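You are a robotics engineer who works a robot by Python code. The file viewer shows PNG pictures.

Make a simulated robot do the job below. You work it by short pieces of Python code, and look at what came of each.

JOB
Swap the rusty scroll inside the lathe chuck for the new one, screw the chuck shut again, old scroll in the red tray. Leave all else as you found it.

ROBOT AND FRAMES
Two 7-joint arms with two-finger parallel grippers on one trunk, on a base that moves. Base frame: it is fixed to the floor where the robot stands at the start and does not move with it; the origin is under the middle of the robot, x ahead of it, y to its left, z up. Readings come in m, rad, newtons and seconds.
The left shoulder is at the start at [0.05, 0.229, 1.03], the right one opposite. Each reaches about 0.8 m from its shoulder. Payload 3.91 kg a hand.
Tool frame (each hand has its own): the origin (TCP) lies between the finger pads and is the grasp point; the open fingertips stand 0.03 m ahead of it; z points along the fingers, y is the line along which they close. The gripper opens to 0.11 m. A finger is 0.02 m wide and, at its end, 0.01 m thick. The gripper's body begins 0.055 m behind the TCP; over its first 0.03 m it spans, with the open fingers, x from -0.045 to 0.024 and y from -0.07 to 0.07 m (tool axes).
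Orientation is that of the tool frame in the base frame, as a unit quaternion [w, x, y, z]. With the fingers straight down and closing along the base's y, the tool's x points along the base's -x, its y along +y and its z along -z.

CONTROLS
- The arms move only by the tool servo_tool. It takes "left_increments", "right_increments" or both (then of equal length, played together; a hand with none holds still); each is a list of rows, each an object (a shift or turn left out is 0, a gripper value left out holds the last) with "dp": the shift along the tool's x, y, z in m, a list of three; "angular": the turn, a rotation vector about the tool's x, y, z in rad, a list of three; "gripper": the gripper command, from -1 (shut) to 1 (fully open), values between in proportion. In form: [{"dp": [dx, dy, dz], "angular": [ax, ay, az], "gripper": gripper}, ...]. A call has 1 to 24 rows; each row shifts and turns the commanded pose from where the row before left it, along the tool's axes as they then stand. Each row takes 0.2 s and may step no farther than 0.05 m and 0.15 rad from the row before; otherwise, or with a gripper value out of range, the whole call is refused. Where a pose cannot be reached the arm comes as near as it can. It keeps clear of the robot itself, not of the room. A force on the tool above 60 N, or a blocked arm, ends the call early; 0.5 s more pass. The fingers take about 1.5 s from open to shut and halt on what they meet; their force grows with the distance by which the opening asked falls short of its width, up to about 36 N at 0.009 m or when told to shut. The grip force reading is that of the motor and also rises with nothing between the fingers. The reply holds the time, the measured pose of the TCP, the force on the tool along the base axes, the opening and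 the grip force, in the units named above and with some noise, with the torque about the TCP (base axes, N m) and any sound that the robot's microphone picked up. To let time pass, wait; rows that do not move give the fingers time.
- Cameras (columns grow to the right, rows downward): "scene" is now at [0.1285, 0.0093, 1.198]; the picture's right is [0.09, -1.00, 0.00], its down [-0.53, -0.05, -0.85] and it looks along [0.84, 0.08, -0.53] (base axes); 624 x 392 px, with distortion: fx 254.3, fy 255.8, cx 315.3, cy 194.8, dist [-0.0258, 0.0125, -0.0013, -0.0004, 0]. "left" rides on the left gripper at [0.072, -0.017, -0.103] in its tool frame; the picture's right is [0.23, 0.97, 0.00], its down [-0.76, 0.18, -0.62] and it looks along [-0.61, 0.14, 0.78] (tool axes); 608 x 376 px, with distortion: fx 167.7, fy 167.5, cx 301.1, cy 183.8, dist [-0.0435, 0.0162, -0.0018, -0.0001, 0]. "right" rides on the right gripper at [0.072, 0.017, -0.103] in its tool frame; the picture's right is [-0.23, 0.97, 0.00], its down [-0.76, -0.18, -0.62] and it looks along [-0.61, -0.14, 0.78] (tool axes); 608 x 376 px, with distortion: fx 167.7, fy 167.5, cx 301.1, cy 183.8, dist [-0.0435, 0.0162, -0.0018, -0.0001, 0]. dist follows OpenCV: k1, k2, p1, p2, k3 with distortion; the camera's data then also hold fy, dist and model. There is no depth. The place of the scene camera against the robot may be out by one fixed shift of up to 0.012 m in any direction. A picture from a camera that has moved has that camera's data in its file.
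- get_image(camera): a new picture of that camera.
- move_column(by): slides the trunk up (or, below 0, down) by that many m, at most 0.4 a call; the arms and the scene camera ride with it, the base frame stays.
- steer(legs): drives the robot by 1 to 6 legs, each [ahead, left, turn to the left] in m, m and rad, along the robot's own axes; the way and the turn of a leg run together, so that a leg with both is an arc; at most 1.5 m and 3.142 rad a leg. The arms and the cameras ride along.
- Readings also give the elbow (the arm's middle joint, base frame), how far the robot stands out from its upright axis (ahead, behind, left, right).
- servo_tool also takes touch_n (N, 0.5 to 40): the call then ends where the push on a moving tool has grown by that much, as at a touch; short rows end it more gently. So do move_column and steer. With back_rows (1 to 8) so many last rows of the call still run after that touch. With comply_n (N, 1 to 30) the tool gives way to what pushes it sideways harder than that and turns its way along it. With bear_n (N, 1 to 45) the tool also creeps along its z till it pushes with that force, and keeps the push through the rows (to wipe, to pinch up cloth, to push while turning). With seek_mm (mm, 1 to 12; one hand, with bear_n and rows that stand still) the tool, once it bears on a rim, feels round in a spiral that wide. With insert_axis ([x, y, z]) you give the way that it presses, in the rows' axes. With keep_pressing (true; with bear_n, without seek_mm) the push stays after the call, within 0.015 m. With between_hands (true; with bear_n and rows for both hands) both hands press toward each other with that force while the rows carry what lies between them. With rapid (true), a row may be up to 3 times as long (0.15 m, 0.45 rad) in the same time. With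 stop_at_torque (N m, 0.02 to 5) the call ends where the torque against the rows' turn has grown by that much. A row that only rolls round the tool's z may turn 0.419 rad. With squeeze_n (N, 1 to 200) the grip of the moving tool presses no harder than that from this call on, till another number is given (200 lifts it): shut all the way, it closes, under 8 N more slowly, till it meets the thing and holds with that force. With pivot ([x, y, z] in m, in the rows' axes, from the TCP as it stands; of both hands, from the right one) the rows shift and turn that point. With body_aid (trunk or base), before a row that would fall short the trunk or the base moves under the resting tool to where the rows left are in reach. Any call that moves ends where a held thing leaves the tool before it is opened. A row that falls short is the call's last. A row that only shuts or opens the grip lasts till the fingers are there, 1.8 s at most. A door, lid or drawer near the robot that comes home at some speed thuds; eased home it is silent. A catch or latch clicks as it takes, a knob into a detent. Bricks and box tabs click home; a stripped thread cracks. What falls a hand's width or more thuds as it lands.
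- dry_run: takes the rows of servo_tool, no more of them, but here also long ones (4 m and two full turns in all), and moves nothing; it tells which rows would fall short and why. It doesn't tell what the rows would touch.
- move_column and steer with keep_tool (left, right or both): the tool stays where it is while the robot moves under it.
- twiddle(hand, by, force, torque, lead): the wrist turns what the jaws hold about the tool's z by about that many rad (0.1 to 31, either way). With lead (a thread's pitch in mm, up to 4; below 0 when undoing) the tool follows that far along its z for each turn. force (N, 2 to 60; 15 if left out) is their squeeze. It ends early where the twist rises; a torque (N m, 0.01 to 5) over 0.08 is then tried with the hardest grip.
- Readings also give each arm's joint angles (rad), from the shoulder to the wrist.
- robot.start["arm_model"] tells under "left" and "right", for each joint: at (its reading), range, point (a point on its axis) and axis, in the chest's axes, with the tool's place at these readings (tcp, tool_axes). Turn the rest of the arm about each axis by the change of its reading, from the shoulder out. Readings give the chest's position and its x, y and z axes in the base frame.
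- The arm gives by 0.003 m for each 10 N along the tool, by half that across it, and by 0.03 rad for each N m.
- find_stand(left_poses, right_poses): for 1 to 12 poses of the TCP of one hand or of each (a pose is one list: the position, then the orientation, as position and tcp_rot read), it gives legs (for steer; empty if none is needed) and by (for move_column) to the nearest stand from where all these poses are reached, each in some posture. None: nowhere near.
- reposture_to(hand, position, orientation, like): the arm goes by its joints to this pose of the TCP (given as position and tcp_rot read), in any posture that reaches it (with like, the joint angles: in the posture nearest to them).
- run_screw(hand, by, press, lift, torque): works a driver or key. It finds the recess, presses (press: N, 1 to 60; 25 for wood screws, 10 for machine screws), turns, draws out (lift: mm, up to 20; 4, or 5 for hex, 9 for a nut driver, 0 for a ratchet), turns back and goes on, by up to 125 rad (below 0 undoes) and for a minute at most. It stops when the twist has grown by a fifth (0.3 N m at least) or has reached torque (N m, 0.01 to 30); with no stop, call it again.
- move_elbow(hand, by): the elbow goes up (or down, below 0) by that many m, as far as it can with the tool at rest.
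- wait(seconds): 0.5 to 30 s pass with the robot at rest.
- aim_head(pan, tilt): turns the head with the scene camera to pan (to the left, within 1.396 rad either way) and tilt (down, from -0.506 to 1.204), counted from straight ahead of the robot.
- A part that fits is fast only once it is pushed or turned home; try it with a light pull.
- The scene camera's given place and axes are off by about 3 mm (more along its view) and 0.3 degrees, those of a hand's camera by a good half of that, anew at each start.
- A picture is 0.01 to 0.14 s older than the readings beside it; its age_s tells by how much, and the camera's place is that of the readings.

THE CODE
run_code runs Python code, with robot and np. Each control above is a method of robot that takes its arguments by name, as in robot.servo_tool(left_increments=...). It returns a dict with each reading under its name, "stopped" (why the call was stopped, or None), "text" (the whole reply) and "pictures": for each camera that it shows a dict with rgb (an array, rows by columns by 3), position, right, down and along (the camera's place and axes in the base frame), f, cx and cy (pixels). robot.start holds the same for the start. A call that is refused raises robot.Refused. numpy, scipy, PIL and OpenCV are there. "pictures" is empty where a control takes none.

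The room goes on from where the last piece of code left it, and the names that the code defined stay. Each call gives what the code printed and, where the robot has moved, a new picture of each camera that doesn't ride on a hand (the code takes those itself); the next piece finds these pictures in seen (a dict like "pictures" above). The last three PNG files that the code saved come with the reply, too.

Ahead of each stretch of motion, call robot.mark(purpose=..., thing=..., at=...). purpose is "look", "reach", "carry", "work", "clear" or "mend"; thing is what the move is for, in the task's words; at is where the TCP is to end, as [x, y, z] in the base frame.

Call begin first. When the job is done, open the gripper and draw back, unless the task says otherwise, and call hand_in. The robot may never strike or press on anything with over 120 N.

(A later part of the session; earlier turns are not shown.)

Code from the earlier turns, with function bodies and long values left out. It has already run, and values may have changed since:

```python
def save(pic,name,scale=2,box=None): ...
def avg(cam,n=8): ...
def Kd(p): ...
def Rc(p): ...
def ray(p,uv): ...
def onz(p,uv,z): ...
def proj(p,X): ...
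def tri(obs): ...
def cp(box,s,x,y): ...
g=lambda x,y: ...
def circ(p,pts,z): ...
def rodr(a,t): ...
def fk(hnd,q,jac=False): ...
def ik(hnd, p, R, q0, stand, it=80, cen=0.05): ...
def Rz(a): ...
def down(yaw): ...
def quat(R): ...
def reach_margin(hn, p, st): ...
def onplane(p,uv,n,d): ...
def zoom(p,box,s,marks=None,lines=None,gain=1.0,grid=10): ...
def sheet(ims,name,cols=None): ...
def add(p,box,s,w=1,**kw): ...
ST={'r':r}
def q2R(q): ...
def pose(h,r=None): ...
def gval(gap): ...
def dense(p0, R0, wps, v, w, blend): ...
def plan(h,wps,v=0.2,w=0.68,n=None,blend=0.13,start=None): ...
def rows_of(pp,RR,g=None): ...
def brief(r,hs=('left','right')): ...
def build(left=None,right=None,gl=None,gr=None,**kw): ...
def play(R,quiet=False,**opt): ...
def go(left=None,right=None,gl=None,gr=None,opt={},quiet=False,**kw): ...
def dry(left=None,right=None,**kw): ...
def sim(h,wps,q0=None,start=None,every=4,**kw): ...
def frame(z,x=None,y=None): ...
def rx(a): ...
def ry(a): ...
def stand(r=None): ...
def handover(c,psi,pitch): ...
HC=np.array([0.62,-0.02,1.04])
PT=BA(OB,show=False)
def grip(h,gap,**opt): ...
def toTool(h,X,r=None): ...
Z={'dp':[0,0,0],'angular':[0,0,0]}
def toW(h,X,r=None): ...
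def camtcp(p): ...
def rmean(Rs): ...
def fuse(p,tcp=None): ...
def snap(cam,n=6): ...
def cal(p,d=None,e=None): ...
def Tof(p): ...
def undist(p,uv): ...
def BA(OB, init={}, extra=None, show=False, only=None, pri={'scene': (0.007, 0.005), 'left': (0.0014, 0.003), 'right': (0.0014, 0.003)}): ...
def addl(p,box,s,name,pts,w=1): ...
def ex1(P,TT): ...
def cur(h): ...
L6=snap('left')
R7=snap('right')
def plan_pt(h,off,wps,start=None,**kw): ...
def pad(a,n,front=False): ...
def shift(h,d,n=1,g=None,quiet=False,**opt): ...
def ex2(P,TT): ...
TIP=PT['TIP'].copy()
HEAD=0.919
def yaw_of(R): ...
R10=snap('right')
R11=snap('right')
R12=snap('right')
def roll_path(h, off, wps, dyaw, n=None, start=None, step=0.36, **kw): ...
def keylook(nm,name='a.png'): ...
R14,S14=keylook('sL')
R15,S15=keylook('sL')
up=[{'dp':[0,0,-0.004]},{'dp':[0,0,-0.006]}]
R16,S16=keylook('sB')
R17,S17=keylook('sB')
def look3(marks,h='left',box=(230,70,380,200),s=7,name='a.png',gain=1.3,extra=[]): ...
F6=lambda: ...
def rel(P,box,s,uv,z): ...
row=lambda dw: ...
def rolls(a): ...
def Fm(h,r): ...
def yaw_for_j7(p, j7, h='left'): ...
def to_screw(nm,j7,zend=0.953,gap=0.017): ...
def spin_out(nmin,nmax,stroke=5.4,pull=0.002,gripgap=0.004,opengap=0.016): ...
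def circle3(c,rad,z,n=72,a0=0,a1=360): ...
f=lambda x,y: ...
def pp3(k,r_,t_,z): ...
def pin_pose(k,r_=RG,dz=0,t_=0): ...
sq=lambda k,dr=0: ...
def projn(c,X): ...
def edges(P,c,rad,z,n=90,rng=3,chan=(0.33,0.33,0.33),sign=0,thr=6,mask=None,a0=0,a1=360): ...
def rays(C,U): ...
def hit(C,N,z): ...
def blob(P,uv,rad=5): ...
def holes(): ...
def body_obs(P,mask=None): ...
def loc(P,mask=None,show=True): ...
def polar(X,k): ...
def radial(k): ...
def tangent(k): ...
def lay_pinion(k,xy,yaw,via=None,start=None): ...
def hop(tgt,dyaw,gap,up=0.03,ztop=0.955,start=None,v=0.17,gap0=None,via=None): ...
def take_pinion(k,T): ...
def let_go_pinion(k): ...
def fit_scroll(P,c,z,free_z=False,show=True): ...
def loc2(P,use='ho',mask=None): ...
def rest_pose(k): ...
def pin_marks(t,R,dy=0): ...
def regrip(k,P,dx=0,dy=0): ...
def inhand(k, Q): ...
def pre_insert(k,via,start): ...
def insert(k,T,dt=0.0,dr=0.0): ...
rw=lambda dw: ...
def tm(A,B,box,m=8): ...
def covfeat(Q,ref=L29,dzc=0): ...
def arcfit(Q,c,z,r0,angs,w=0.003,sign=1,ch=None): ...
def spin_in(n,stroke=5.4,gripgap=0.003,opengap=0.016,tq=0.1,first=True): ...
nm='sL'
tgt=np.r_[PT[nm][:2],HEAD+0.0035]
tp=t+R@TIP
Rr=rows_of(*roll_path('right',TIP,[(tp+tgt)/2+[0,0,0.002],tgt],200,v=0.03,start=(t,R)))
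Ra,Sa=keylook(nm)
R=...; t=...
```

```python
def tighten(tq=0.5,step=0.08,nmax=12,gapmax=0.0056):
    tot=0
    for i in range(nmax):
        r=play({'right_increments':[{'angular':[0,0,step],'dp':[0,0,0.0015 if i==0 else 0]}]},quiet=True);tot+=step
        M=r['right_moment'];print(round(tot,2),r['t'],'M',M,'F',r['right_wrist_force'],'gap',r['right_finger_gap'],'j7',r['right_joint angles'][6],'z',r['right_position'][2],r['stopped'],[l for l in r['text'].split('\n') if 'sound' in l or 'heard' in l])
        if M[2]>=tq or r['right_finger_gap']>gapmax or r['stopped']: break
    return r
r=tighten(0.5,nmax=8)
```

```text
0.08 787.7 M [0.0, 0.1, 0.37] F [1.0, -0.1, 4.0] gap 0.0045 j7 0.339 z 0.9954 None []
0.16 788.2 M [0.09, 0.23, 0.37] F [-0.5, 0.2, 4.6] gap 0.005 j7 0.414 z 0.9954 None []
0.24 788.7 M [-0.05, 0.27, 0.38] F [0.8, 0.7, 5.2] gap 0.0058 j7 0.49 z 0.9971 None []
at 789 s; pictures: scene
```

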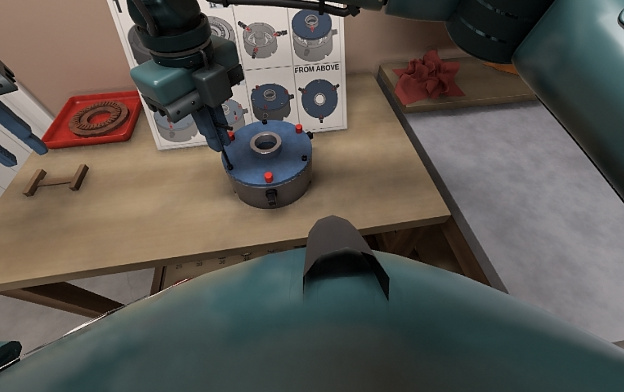

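```python
tot=0.24
for i in range(4):
    r=play({'right_increments':[{'angular':[0,0,0.08]}]},quiet=True);tot+=0.08
    M=r['right_moment'];print(round(tot,2),r['t'],'M',M,'F',r['right_wrist_force'],'gap',r['right_finger_gap'],r['right_grasp_force'],'j7',r['right_joint angles'][6],'z',r['right_position'][2],r['stopped'])
    if M[2]>=0.48 or r['right_finger_gap']>0.0085 or r['stopped'] or np.hypot(*M[:2])>0.5: break
Rb,Sb=keylook(nm)
```

```text
0.32 789.2 M [0.02, 0.28, 0.4] F [0.4, 1.3, 4.0] gap 0.0065 35.9 j7 0.571 z 0.9972 None
0.4 789.7 M [0.14, 0.27, 0.38] F [-0.3, -0.1, 3.7] gap 0.0069 36.4 j7 0.648 z 0.996 None
0.48 790.2 M [0.2, 0.25, 0.37] F [-0.1, 1.3, 3.2] gap 0.0072 35.9 j7 0.731 z 0.996 None
0.56 790.8 M [0.21, 0.21, 0.3] F [-1.0, 0.9, 2.0] gap 0.0082 36.1 j7 0.812 z 0.996 None
tip [0.6553 0.1342 0.9146] screw [0.6563 0.1327 0.916 ] z [-0.0124  0.0042 -0.9999] yaw -153.4849203301015
at 791 s; pictures: scene, a.png
```

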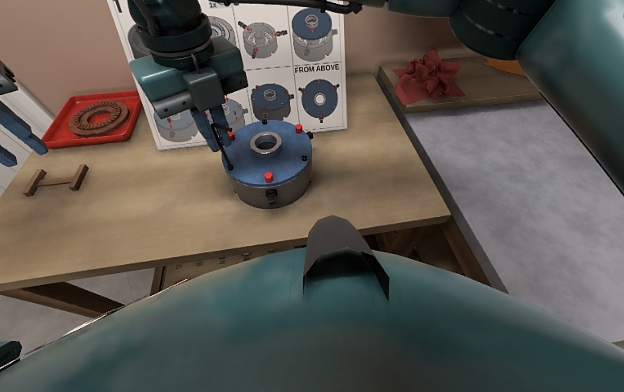

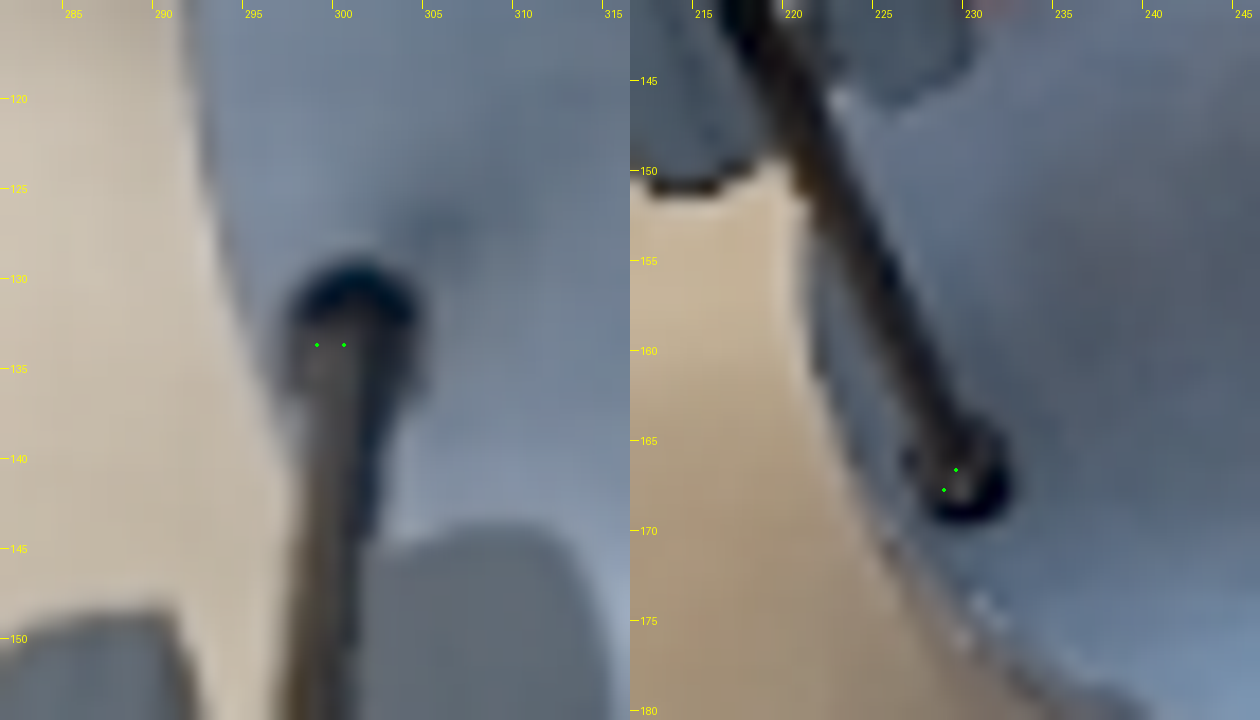

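```python
r=play({'right_increments':[{'angular':[0,0,-0.135]}]*4+[{'dp':[0,0,-0.0015]}]})
nm='sB';tgt=np.r_[PT[nm][:2],HEAD+0.0035]
robot.mark(purpose='reach',thing='rear cover screw',at=(tgt+[0,0,0.082]).tolist())
t,R=cur('right');t2=t-0.010*R[:,2];tp=t2+R@TIP
Rr=up+rows_of(*roll_path('right',TIP,[tp+[0,0,0.014],tgt+[0,0,0.016],tgt],20,v=0.08,start=(t2,R)))
r=play({'right_increments':Rr+[Z]},rapid=True)
Ra,Sa=keylook(nm)
```

```text
t 791.9 stopped: None
  right [0.6559, 0.1324, 0.9965] [-0.002, 0.881, 0.474, -0.001] F [0.8, 2.3, 0.4] M [0.14, -0.05, 0.03] gap 0.0047 36.3 q [1.778, -0.201, -1.559, 1.26, -1.365, 1.602, 0.293]
  ! right joints allow a turn about the tool's z of: [2.793, -3.316]
  ! stops so far: 1
t 795.4 stopped: None
  right [0.7625, 0.0677, 1.0037] [0.004, 0.785, 0.619, 0.0] F [-1.2, 0.2, -0.2] M [0.01, 0.01, 0.01] gap 0.0046 35.5 q [1.754, -0.213, -1.571, 0.836, -1.419, 1.663, -0.468]
  ! right joints allow a turn about the tool's z of: [3.491, -2.443]
  ! stops so far: 1
tip [0.763  0.0678 0.9229] screw [0.7632 0.0688 0.9163] z [ 0.004  -0.0076 -1.    ] yaw -103.48429474279948
at 795 s; pictures: scene, a.png
```

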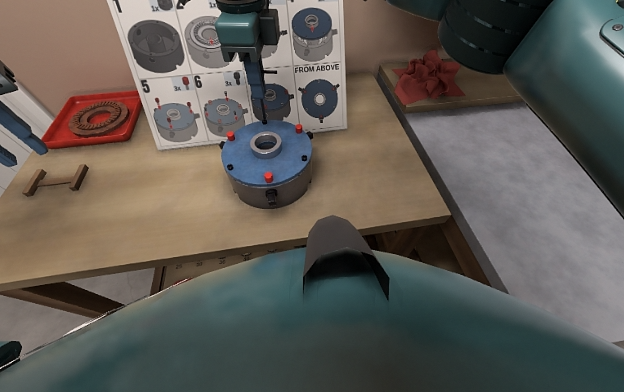

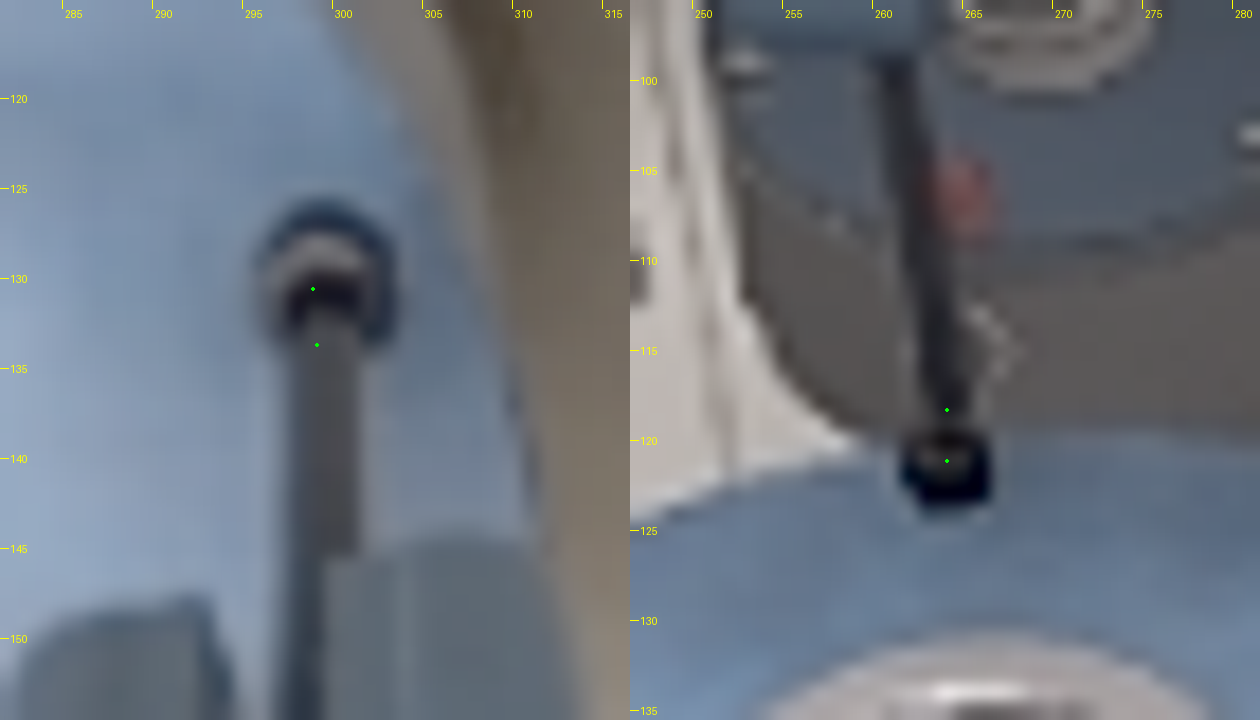

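```python
sheet([zoom(q,(289,122,311,150),16,gain=1.6,grid=5) for q in (R12,R14,R16,Ra)]+[zoom(q,(280,140,324,196),8,gain=1.8,grid=5) for q in (R12,R14,R16,Ra)],'a.png',cols=4)
```

```text
at 795 s; pictures: a.png
```

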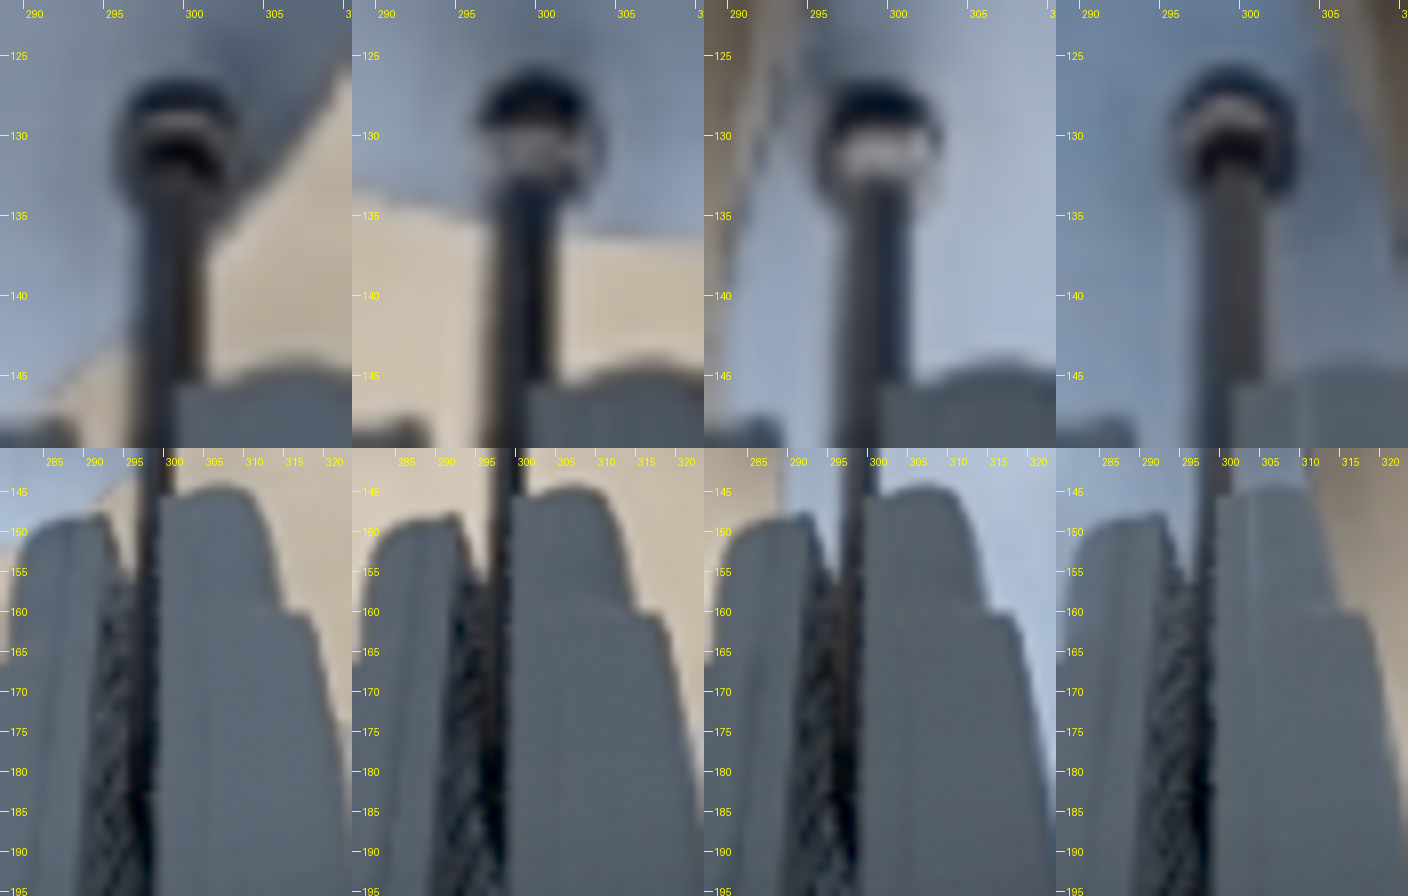

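```python
TIP=TIP+[0.001,0,0]
robot.mark(purpose='work',thing='rear cover screw (tighten)',at=[0.7632,0.0688,0.998])
r=play({'right_increments':[{'dp':[0.0003,0.0001,0.002]},{'dp':[0,0,0.0018]},Z]},quiet=True)
r=play({'right_increments':[{'angular':[0,0,0.11]}]*24},bear_n=6,stop_at_torque=0.25)
Rb,Sb=keylook(nm)
```

```text
t 798.7 stopped: stopped in row 10 (right hand): the torque grew by the amount asked; the commanded pose is now the measured one
  right [0.7633, 0.0693, 0.9959] [0.004, 0.982, 0.187, 0.003] F [0.2, 0.5, -0.4] M [0.02, -0.02, 0.05] gap 0.0047 36.2 q [1.754, -0.215, -1.607, 0.838, -1.398, 1.634, 0.494]
  ! right joints allow a turn about the tool's z of: [2.443, -3.491]
  ! stops so far: 1
  ! stopped in row 10 (right hand): the torque grew by the amount asked; the commanded pose is now the measured one
tip [0.7653 0.0697 0.9147] screw [0.7632 0.0688 0.9163] z [ 0.006  -0.0072 -1.    ] yaw -158.466064850045
at 799 s; pictures: scene, a.png
```

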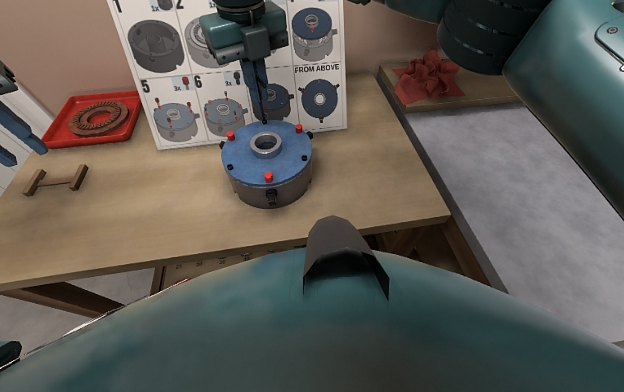

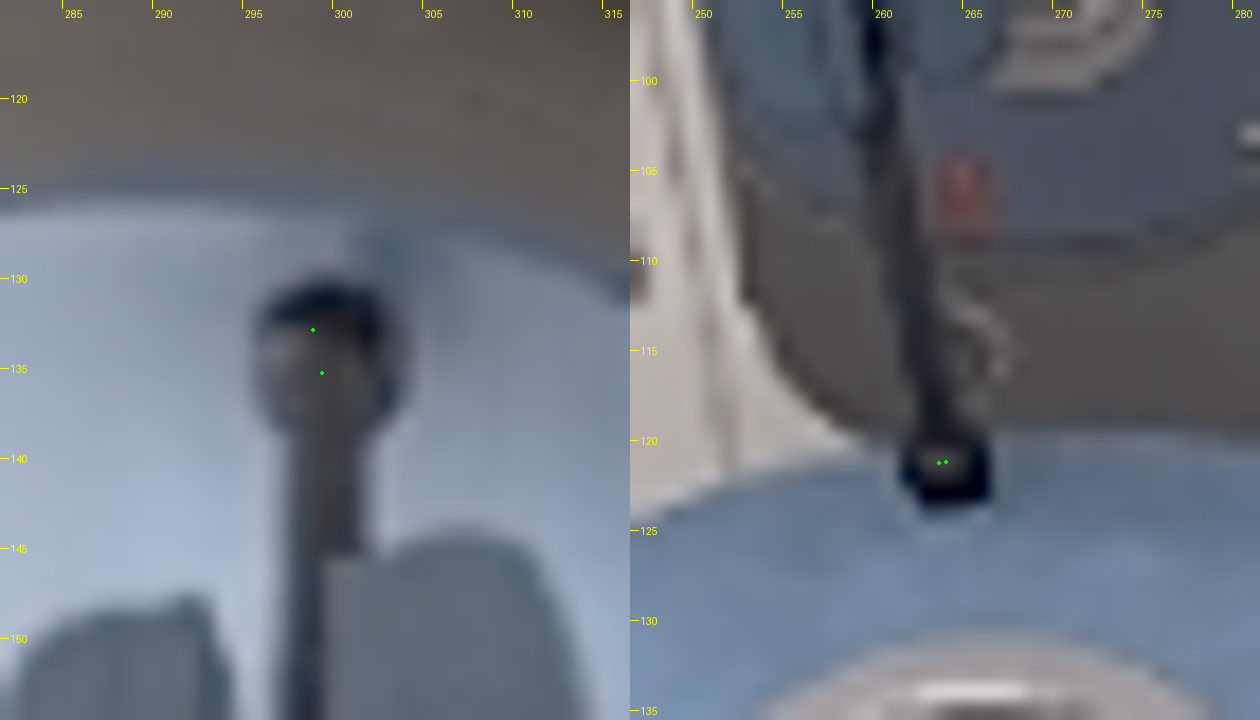

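```python
j0=ST['r']['right_joint angles'][6]
r=tighten(0.5,nmax=14,gapmax=0.0054)
```

```text
0.08 799.2 M [0.02, 0.15, 0.26] F [1.9, 0.5, 3.0] gap 0.0047 j7 0.559 z 0.9959 None []
0.16 799.8 M [0.04, 0.14, 0.29] F [2.2, 1.0, 4.6] gap 0.0047 j7 0.644 z 0.9959 None []
0.24 800.4 M [0.19, 0.18, 0.3] F [1.6, 0.3, 2.3] gap 0.0054 j7 0.721 z 0.9961 None []
0.32 801.1 M [0.14, 0.11, 0.3] F [1.6, -0.2, 2.1] gap 0.0056 j7 0.803 z 0.9962 None []
at 801 s; pictures: scene
```

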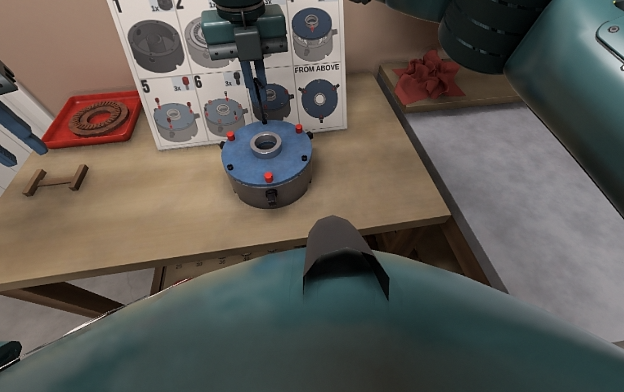

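```python
for i in range(6):
    r=play({'right_increments':[{'angular':[0,0,0.08]}]},quiet=True)
    M=r['right_moment'];print(r['t'],'M',M,'F',r['right_wrist_force'],'gap',r['right_finger_gap'],r['right_grasp_force'],'j7',r['right_joint angles'][6],'z',r['right_position'][2],r['stopped'])
    if M[2]>=0.48 or r['right_finger_gap']>0.0068 or r['stopped'] or np.hypot(*M[:2])>0.5: break
Rb,Sb=keylook(nm)
Lb=snap('left');save(Lb,'b.png',2.5)
```

```text
801.7 M [0.25, 0.09, 0.32] F [3.9, 1.6, 5.5] gap 0.006 36.0 j7 0.885 z 0.9962 None
802.2 M [0.32, 0.05, 0.3] F [1.7, 1.8, 2.0] gap 0.0066 36.2 j7 0.963 z 0.9962 None
802.7 M [0.29, 0.05, 0.25] F [1.0, 1.8, 5.5] gap 0.0069 36.4 j7 1.04 z 0.9959 None
tip [0.7652 0.0708 0.9147] screw [0.7632 0.0688 0.9163] z [ 0.0041  0.0089 -1.    ] yaw 170.1417532354658
at 803 s; pictures: scene, a.png, b.png
```

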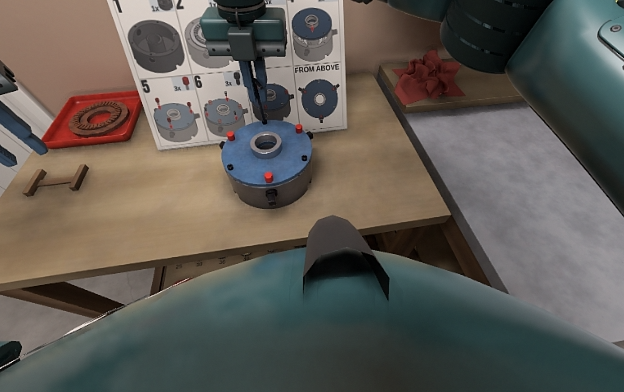

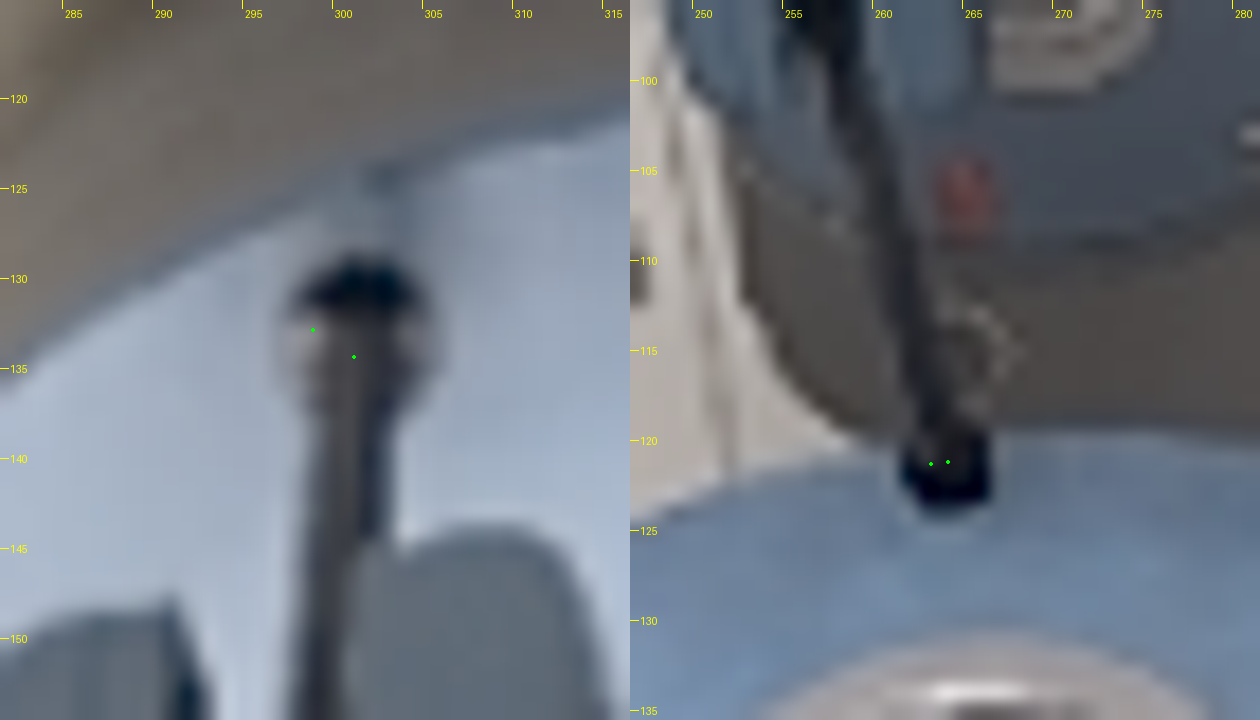

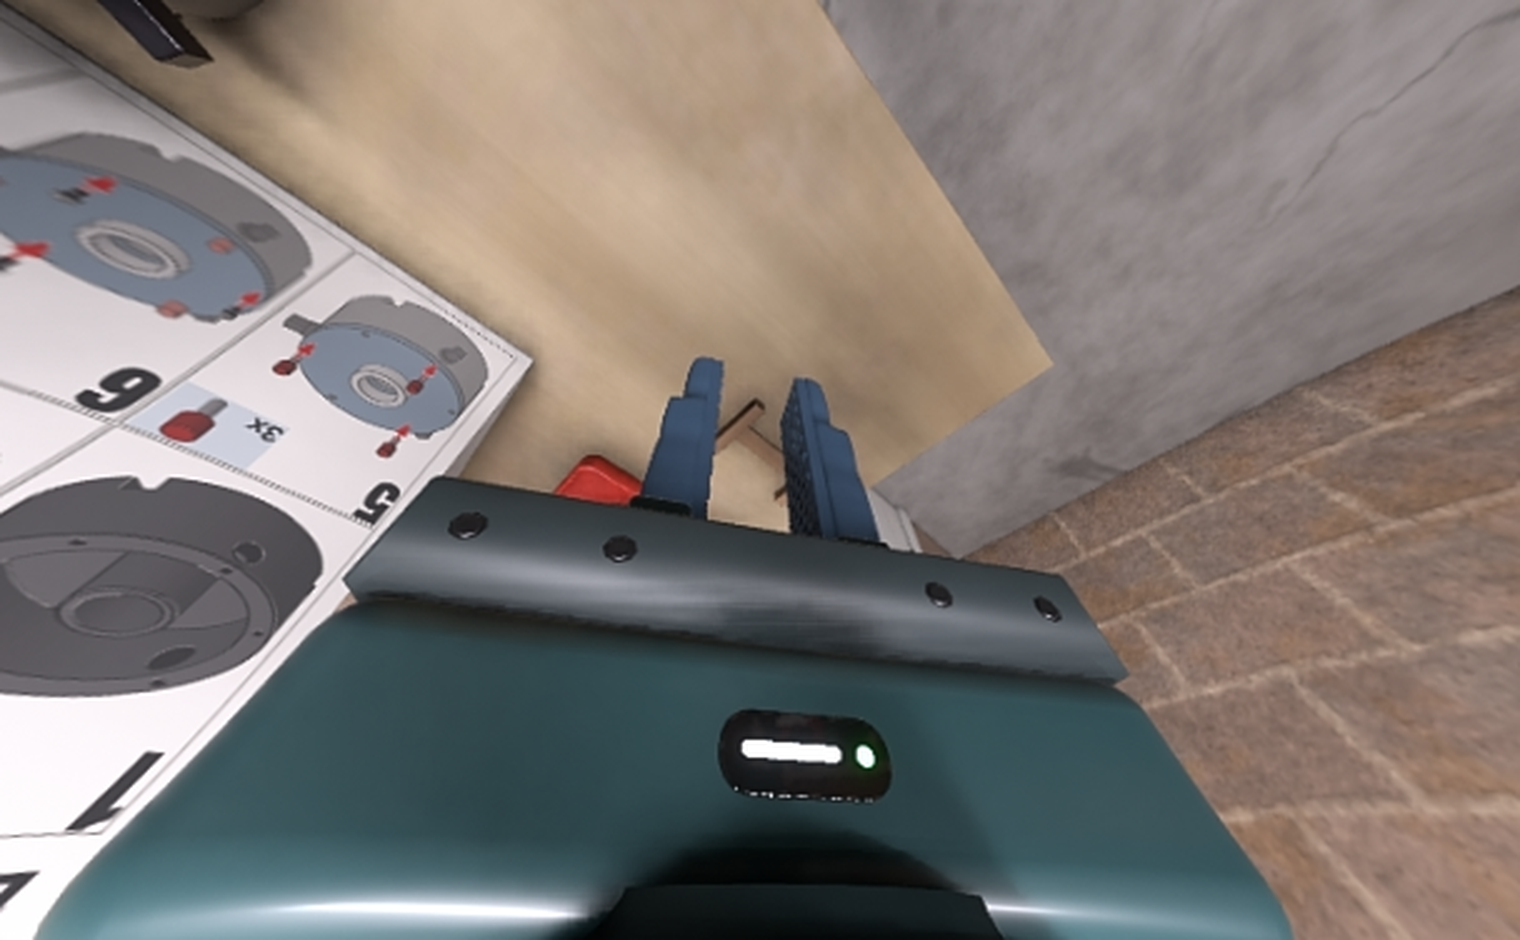

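```python
r=play({'right_increments':[{'angular':[0,0,-0.127]}]*3+[Z,Z]})
robot.mark(purpose='mend',thing='hex key (better grip on the short arm)',at=(pose('right')[0]-0.007*pose('right')[1][:,0]).tolist())
r=play({'right_increments':[{'gripper':-1},Z,Z]},squeeze_n=1.5)
tot=0
for i in range(4):
    r=play({'right_increments':[{'dp':[-0.0015,0,0]},Z,Z,Z]},quiet=True);tot+=1.5
    R=pose('right')[1];print(tot,'Ft',(R.T@Fm('right',r)).round(1),'Mt',(R.T@np.array(r['right_moment'])).round(2),'gap',r['right_finger_gap'],r['right_grasp_force'],r['stopped'])
    if r['stopped']: break
Rb,Sb=keylook(nm)
zoom(Sb,(235,50,295,130),12,gain=1.8).save('b.png')
```

```text
t 803.8 stopped: None
  right [0.7619, 0.0697, 0.9971] [0.003, 0.995, 0.099, 0.003] F [-0.1, -0.3, 4.1] M [0.03, 0.0, 0.14] gap 0.0046 35.5 q [1.756, -0.215, -1.613, 0.84, -1.393, 1.632, 0.674]
  ! right joints allow a turn about the tool's z of: [2.269, -3.665]
  ! stops so far: 1
t 804.7 stopped: None
  right [0.7611, 0.0701, 0.9952] [0.004, 0.995, 0.099, 0.003] F [0.0, -0.4, 4.4] M [-0.02, 0.0, 0.02] gap 0.0056 3.6 q [1.754, -0.215, -1.613, 0.843, -1.393, 1.63, 0.677]
  ! right joints allow a turn about the tool's z of: [2.269, -3.665]
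  ! stops so far: 1
1.5 Ft [ 0.5  0.5 -2.5] Mt [-0.03  0.01 -0.01] gap 0.0056 4.0 None
3.0 Ft [ 0.5 -0.1 -2.5] Mt [ 0.02  0.02 -0.01] gap 0.0057 3.5 None
4.5 Ft [ 0.3 -0.7 -2.1] Mt [ 0.01 -0.02 -0.03] gap 0.0057 3.8 None
6.0 Ft [ 0.3 -0.5 -2.2] Mt [ 0.03  0.02 -0.02] gap 0.0058 4.1 None
tip [0.7596 0.0685 0.9138] screw [0.7632 0.0688 0.9163] z [ 0.0076 -0.005  -1.    ] yaw -168.60495537685628
at 808 s; pictures: scene, a.png, b.png
```

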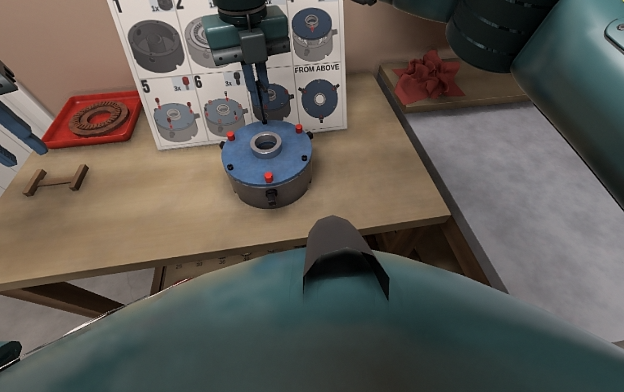

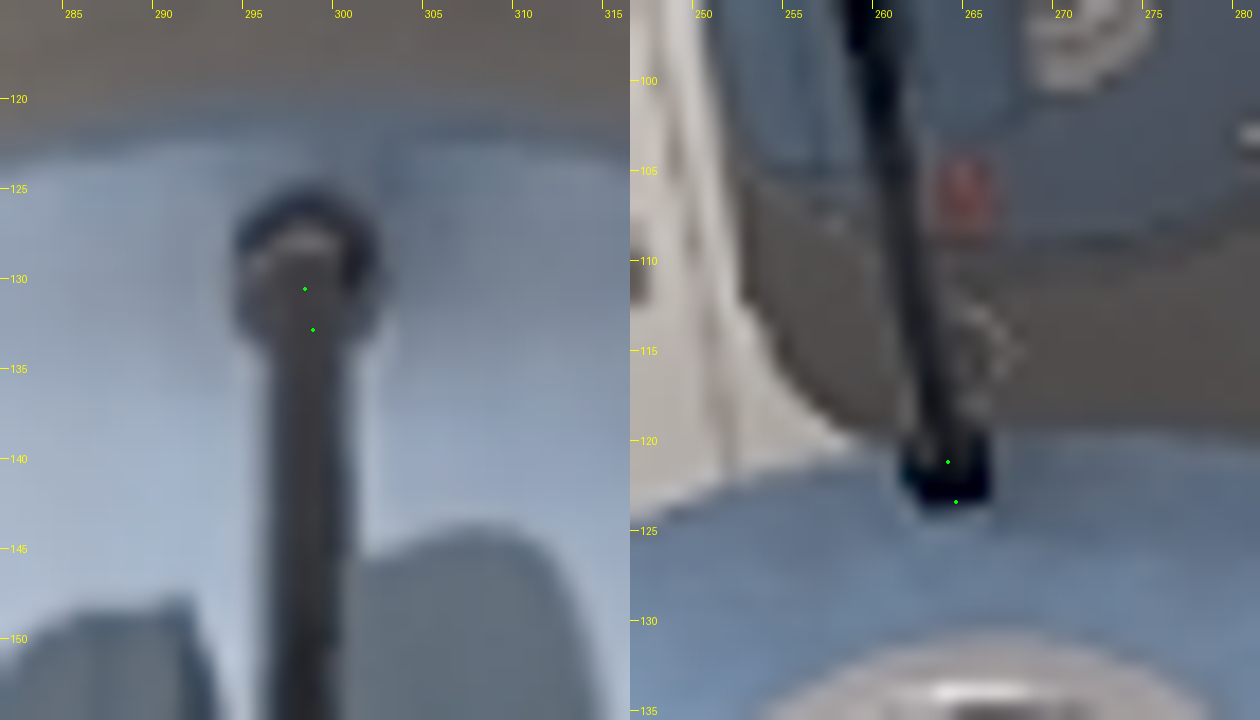

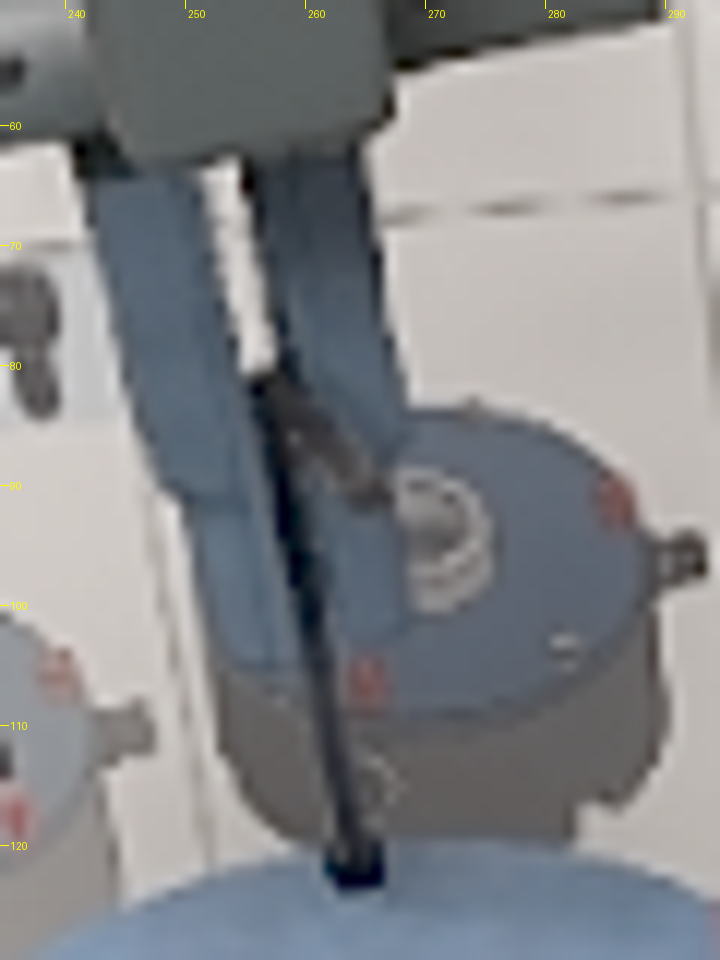

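```python
t,R=Tof(Rb);C=cal(Sb)
W=lambda X:np.array(X)@R.T+t
g=0.0028
lines=[proj(C,W([[-0.01,s*g,0.03],[-0.01,s*g,-0.05]])) for s in(1,-1)]
mk=proj(C,W([[0,0,-0.0115],[-0.033,0,-0.0115],[-0.01,0,-0.0115],[0.01,0,-0.0115]]))
ims=[zoom(Sb,(235,55,285,130),12,gain=1.8,marks=np.r_[mk,proj(C,PT['sB'])],lines=lines)]
for Sx,Rx in ((Sa,Ra),(S17,R17),(S16,R16)):
    t,R=Tof(Rx);C=cal(Sx)
    lines=[proj(C,W([[-0.01,s*g,0.03],[-0.01,s*g,-0.05]])) for s in(1,-1)]
    mk=proj(C,W([[0,0,-0.0115],[-0.033,0,-0.0115],[-0.01,0,-0.0115],[0.01,0,-0.0115],TIP]));c=mk[0].astype(int);print(yaw_of(R))
    ims.append(zoom(Sx,(c[0]-22,c[1]-25,c[0]+28,c[1]+50),12,gain=1.8,marks=mk,lines=lines))
sheet(ims,'a.png',cols=2)
```

```text
-103.48429474279948
-92.04899403112265
124.42476327935547
at 808 s; pictures: a.png
```

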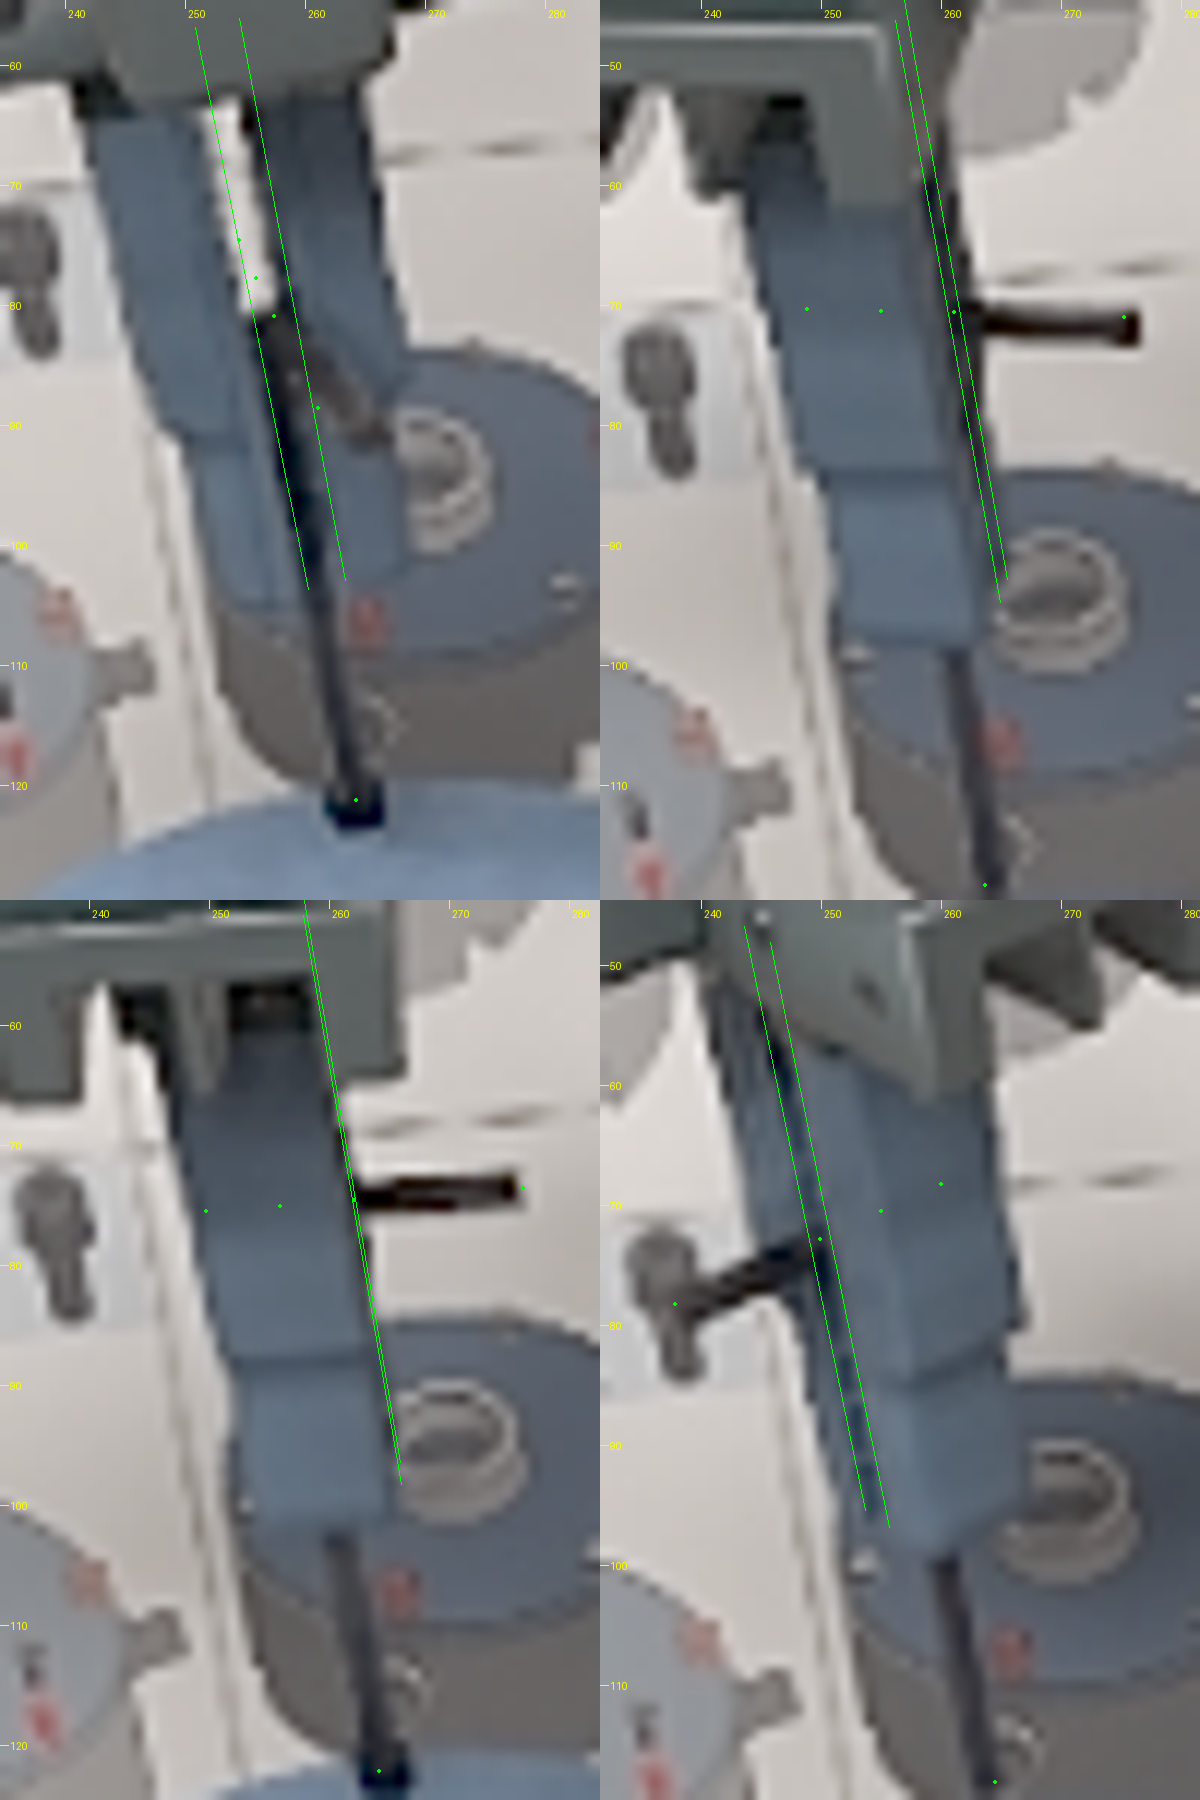

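```python
r=play({'right_increments':[{'dp':[0.003,0,0],'angular':[0,0,-0.08]}]*2+[{'dp':[0.001,0,0]},Z]},quiet=True)
r=play({'right_increments':[{'gripper':-1},Z]},squeeze_n=200)
Rc_,Sc_=keylook(nm,'b.png')
t,R=Tof(Rc_);C=cal(Sc_)
lines=[proj(C,W([[-0.01,s*0.0022,0.03],[-0.01,s*0.0022,-0.05]])) for s in(1,-1)]
mk=proj(C,W([[0,0,-0.0115],[-0.033,0,-0.0115],[-0.01,0,-0.0115],[0.01,0,-0.0115]]))
zoom(Sc_,(235,55,285,130),12,gain=1.8,marks=np.r_[mk,proj(C,PT['sB'])],lines=lines).save('a.png')
pLh,RLh,pRh,RRh,U,V=handover(HC,-30,42)
tL,RL_=Tof(L6);tR,RR_=Tof(R7)
print('left at handover',tL,RL_.round(3),'key in left',((np.array([PT[k] for k in ['hC','hT','hS']])-tL)@RL_).round(4))
print('right',tR,RR_.round(3),pLh,RLh.round(3))
```

```text
t 810.4 stopped: None
  right [0.7647, 0.0697, 0.9928] [0.005, 0.984, 0.177, 0.002] F [-0.9, -0.5, -0.3] M [0.0, 0.07, 0.04] gap 0.0043 36.3 q [1.751, -0.222, -1.609, 0.824, -1.4, 1.635, 0.506]
  ! right joints allow a turn about the tool's z of: [2.443, -3.491]
  ! stops so far: 1
tip [0.7671 0.0702 0.9127] screw [0.7632 0.0688 0.9163] z [ 0.0045 -0.0092 -0.9999] yaw -159.61811221965613
left at handover [0.6546 0.0406 1.0188] [[-0.421 -0.866 -0.268]
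 [-0.735  0.499 -0.459]
 [ 0.531  0.004 -0.847]] key in left [[ 0.0681  0.0003  0.0178]
 [-0.023  -0.0009  0.0352]
 [ 0.0714 -0.0293  0.0327]]
right [ 0.6247 -0.0114  1.0317] [[-0.61   0.699  0.374]
 [ 0.72   0.291  0.63 ]
 [ 0.332  0.654 -0.68 ]] [0.6542 0.0392 1.0175] [[-0.424 -0.866 -0.265]
 [-0.734  0.5   -0.459]
 [ 0.53   0.    -0.848]]
at 810 s; pictures: scene, b.png, a.png
```

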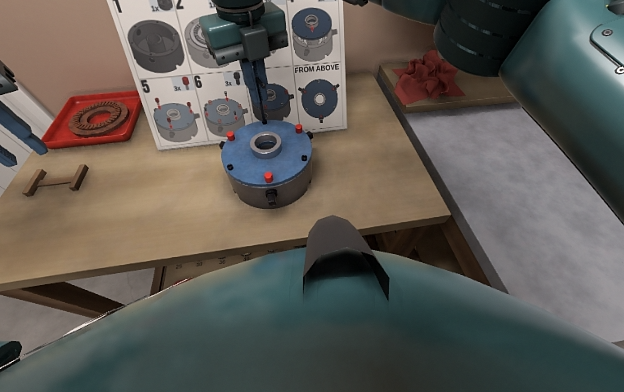

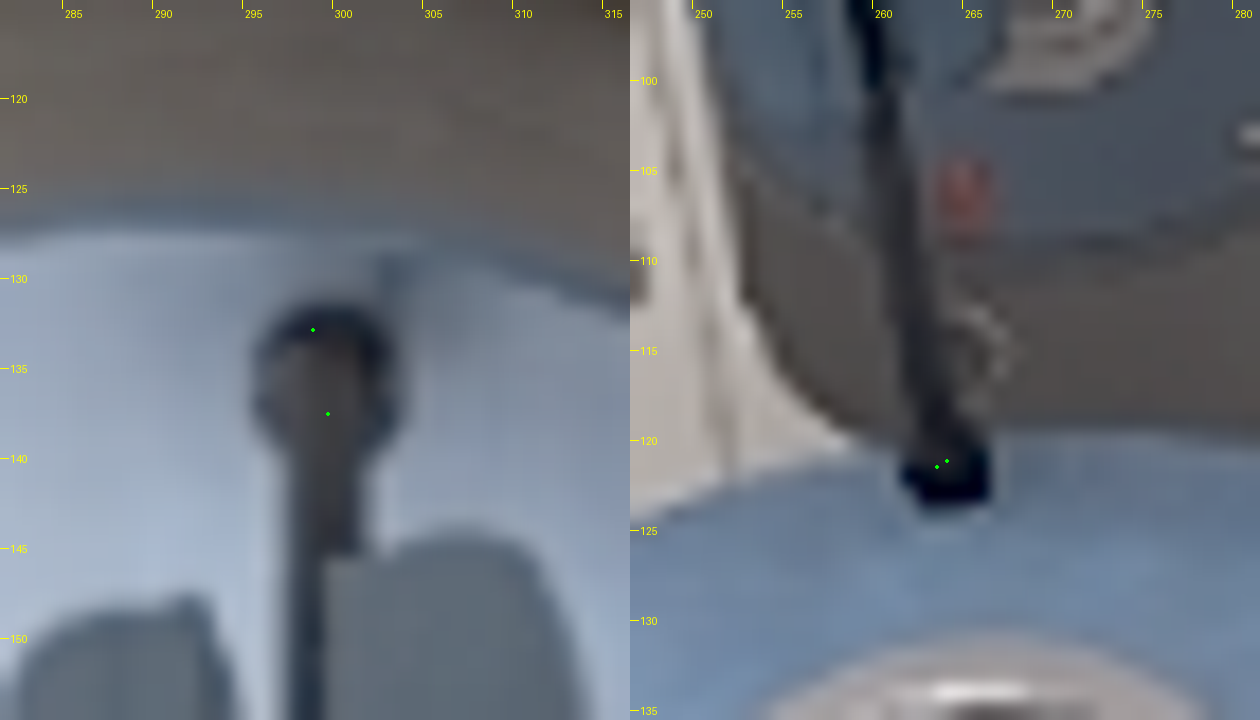

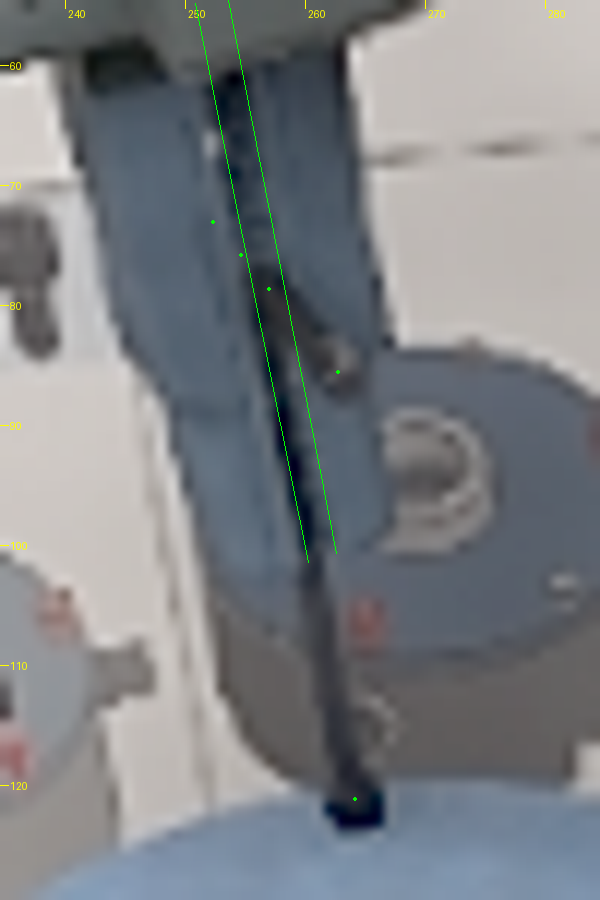

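```python
robot.mark(purpose='mend',thing='hex key (re-seat it in the right hand)',at=tR.tolist())
t,R=cur('right');t2=t-0.010*R[:,2]
Rr=up+rows_of(*plan('right',[(t2+[-0.004,-0.002,0.022],R),(tR,RR_)],start=(t2,R),v=0.15,w=0.68))
pre=pLh-0.03*RLh[:,2]
Lr=rows_of(*plan('left',[(pre-0.03*RLh[:,2]+[0,0.03,0],RLh),(pre,RLh)],start=cur('left'),v=0.17),g=0.018)
n=max(len(Rr)+2,len(Lr));print(len(Rr),len(Lr))
RW={'left_increments':pad(Lr,n,True),'right_increments':pad(Rr,n)}
print(robot.dry_run(**{k:v[:24] for k,v in RW.items()})['text'])
r=play(RW)
r=play({'right_increments':[Z]},quiet=True)
LH1=snap('left');RH1=snap('right');SH1=snap('scene')
t,R=Tof(RH1);kk=W([[-0.003,0,-0.0145],[-0.002,0,0.079],[-0.036,0,-0.0145]])
sheet([zoom(LH1,(240,0,400,190),5,marks=proj(cal(LH1),kk)),zoom(RH1,(240,90,380,230),7,marks=proj(cal(RH1),kk))],'a.png')
sheet([zoom(SH1,(240,50,380,160),9,marks=proj(cal(SH1),kk))],'b.png')
```

```text
20 13
every row is in reach
t 815.2 stopped: None
  left [0.6611, 0.0511, 1.0441] [-0.239, -0.481, 0.833, -0.137] F [-0.2, 1.0, 0.8] M [0.03, -0.02, -0.02] gap 0.0182 0.0 q [1.614, 0.7, -1.319, 1.787, 2.063, -1.44, 2.363]
  right [0.6227, -0.0121, 1.0304] [0.015, 0.44, 0.803, 0.401] F [-1.0, -0.2, -0.1] M [-0.02, 0.02, 0.03] gap 0.0043 36.4 q [1.656, 0.749, -1.477, 2.213, -1.679, 0.859, -0.764]
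  ! left joints allow a turn about the tool's z of: [5.411, -0.698]
  ! right joints allow a turn about the tool's z of: [3.84, -2.269]
  ! stops so far: 1
at 816 s; pictures: scene, a.png, b.png
```

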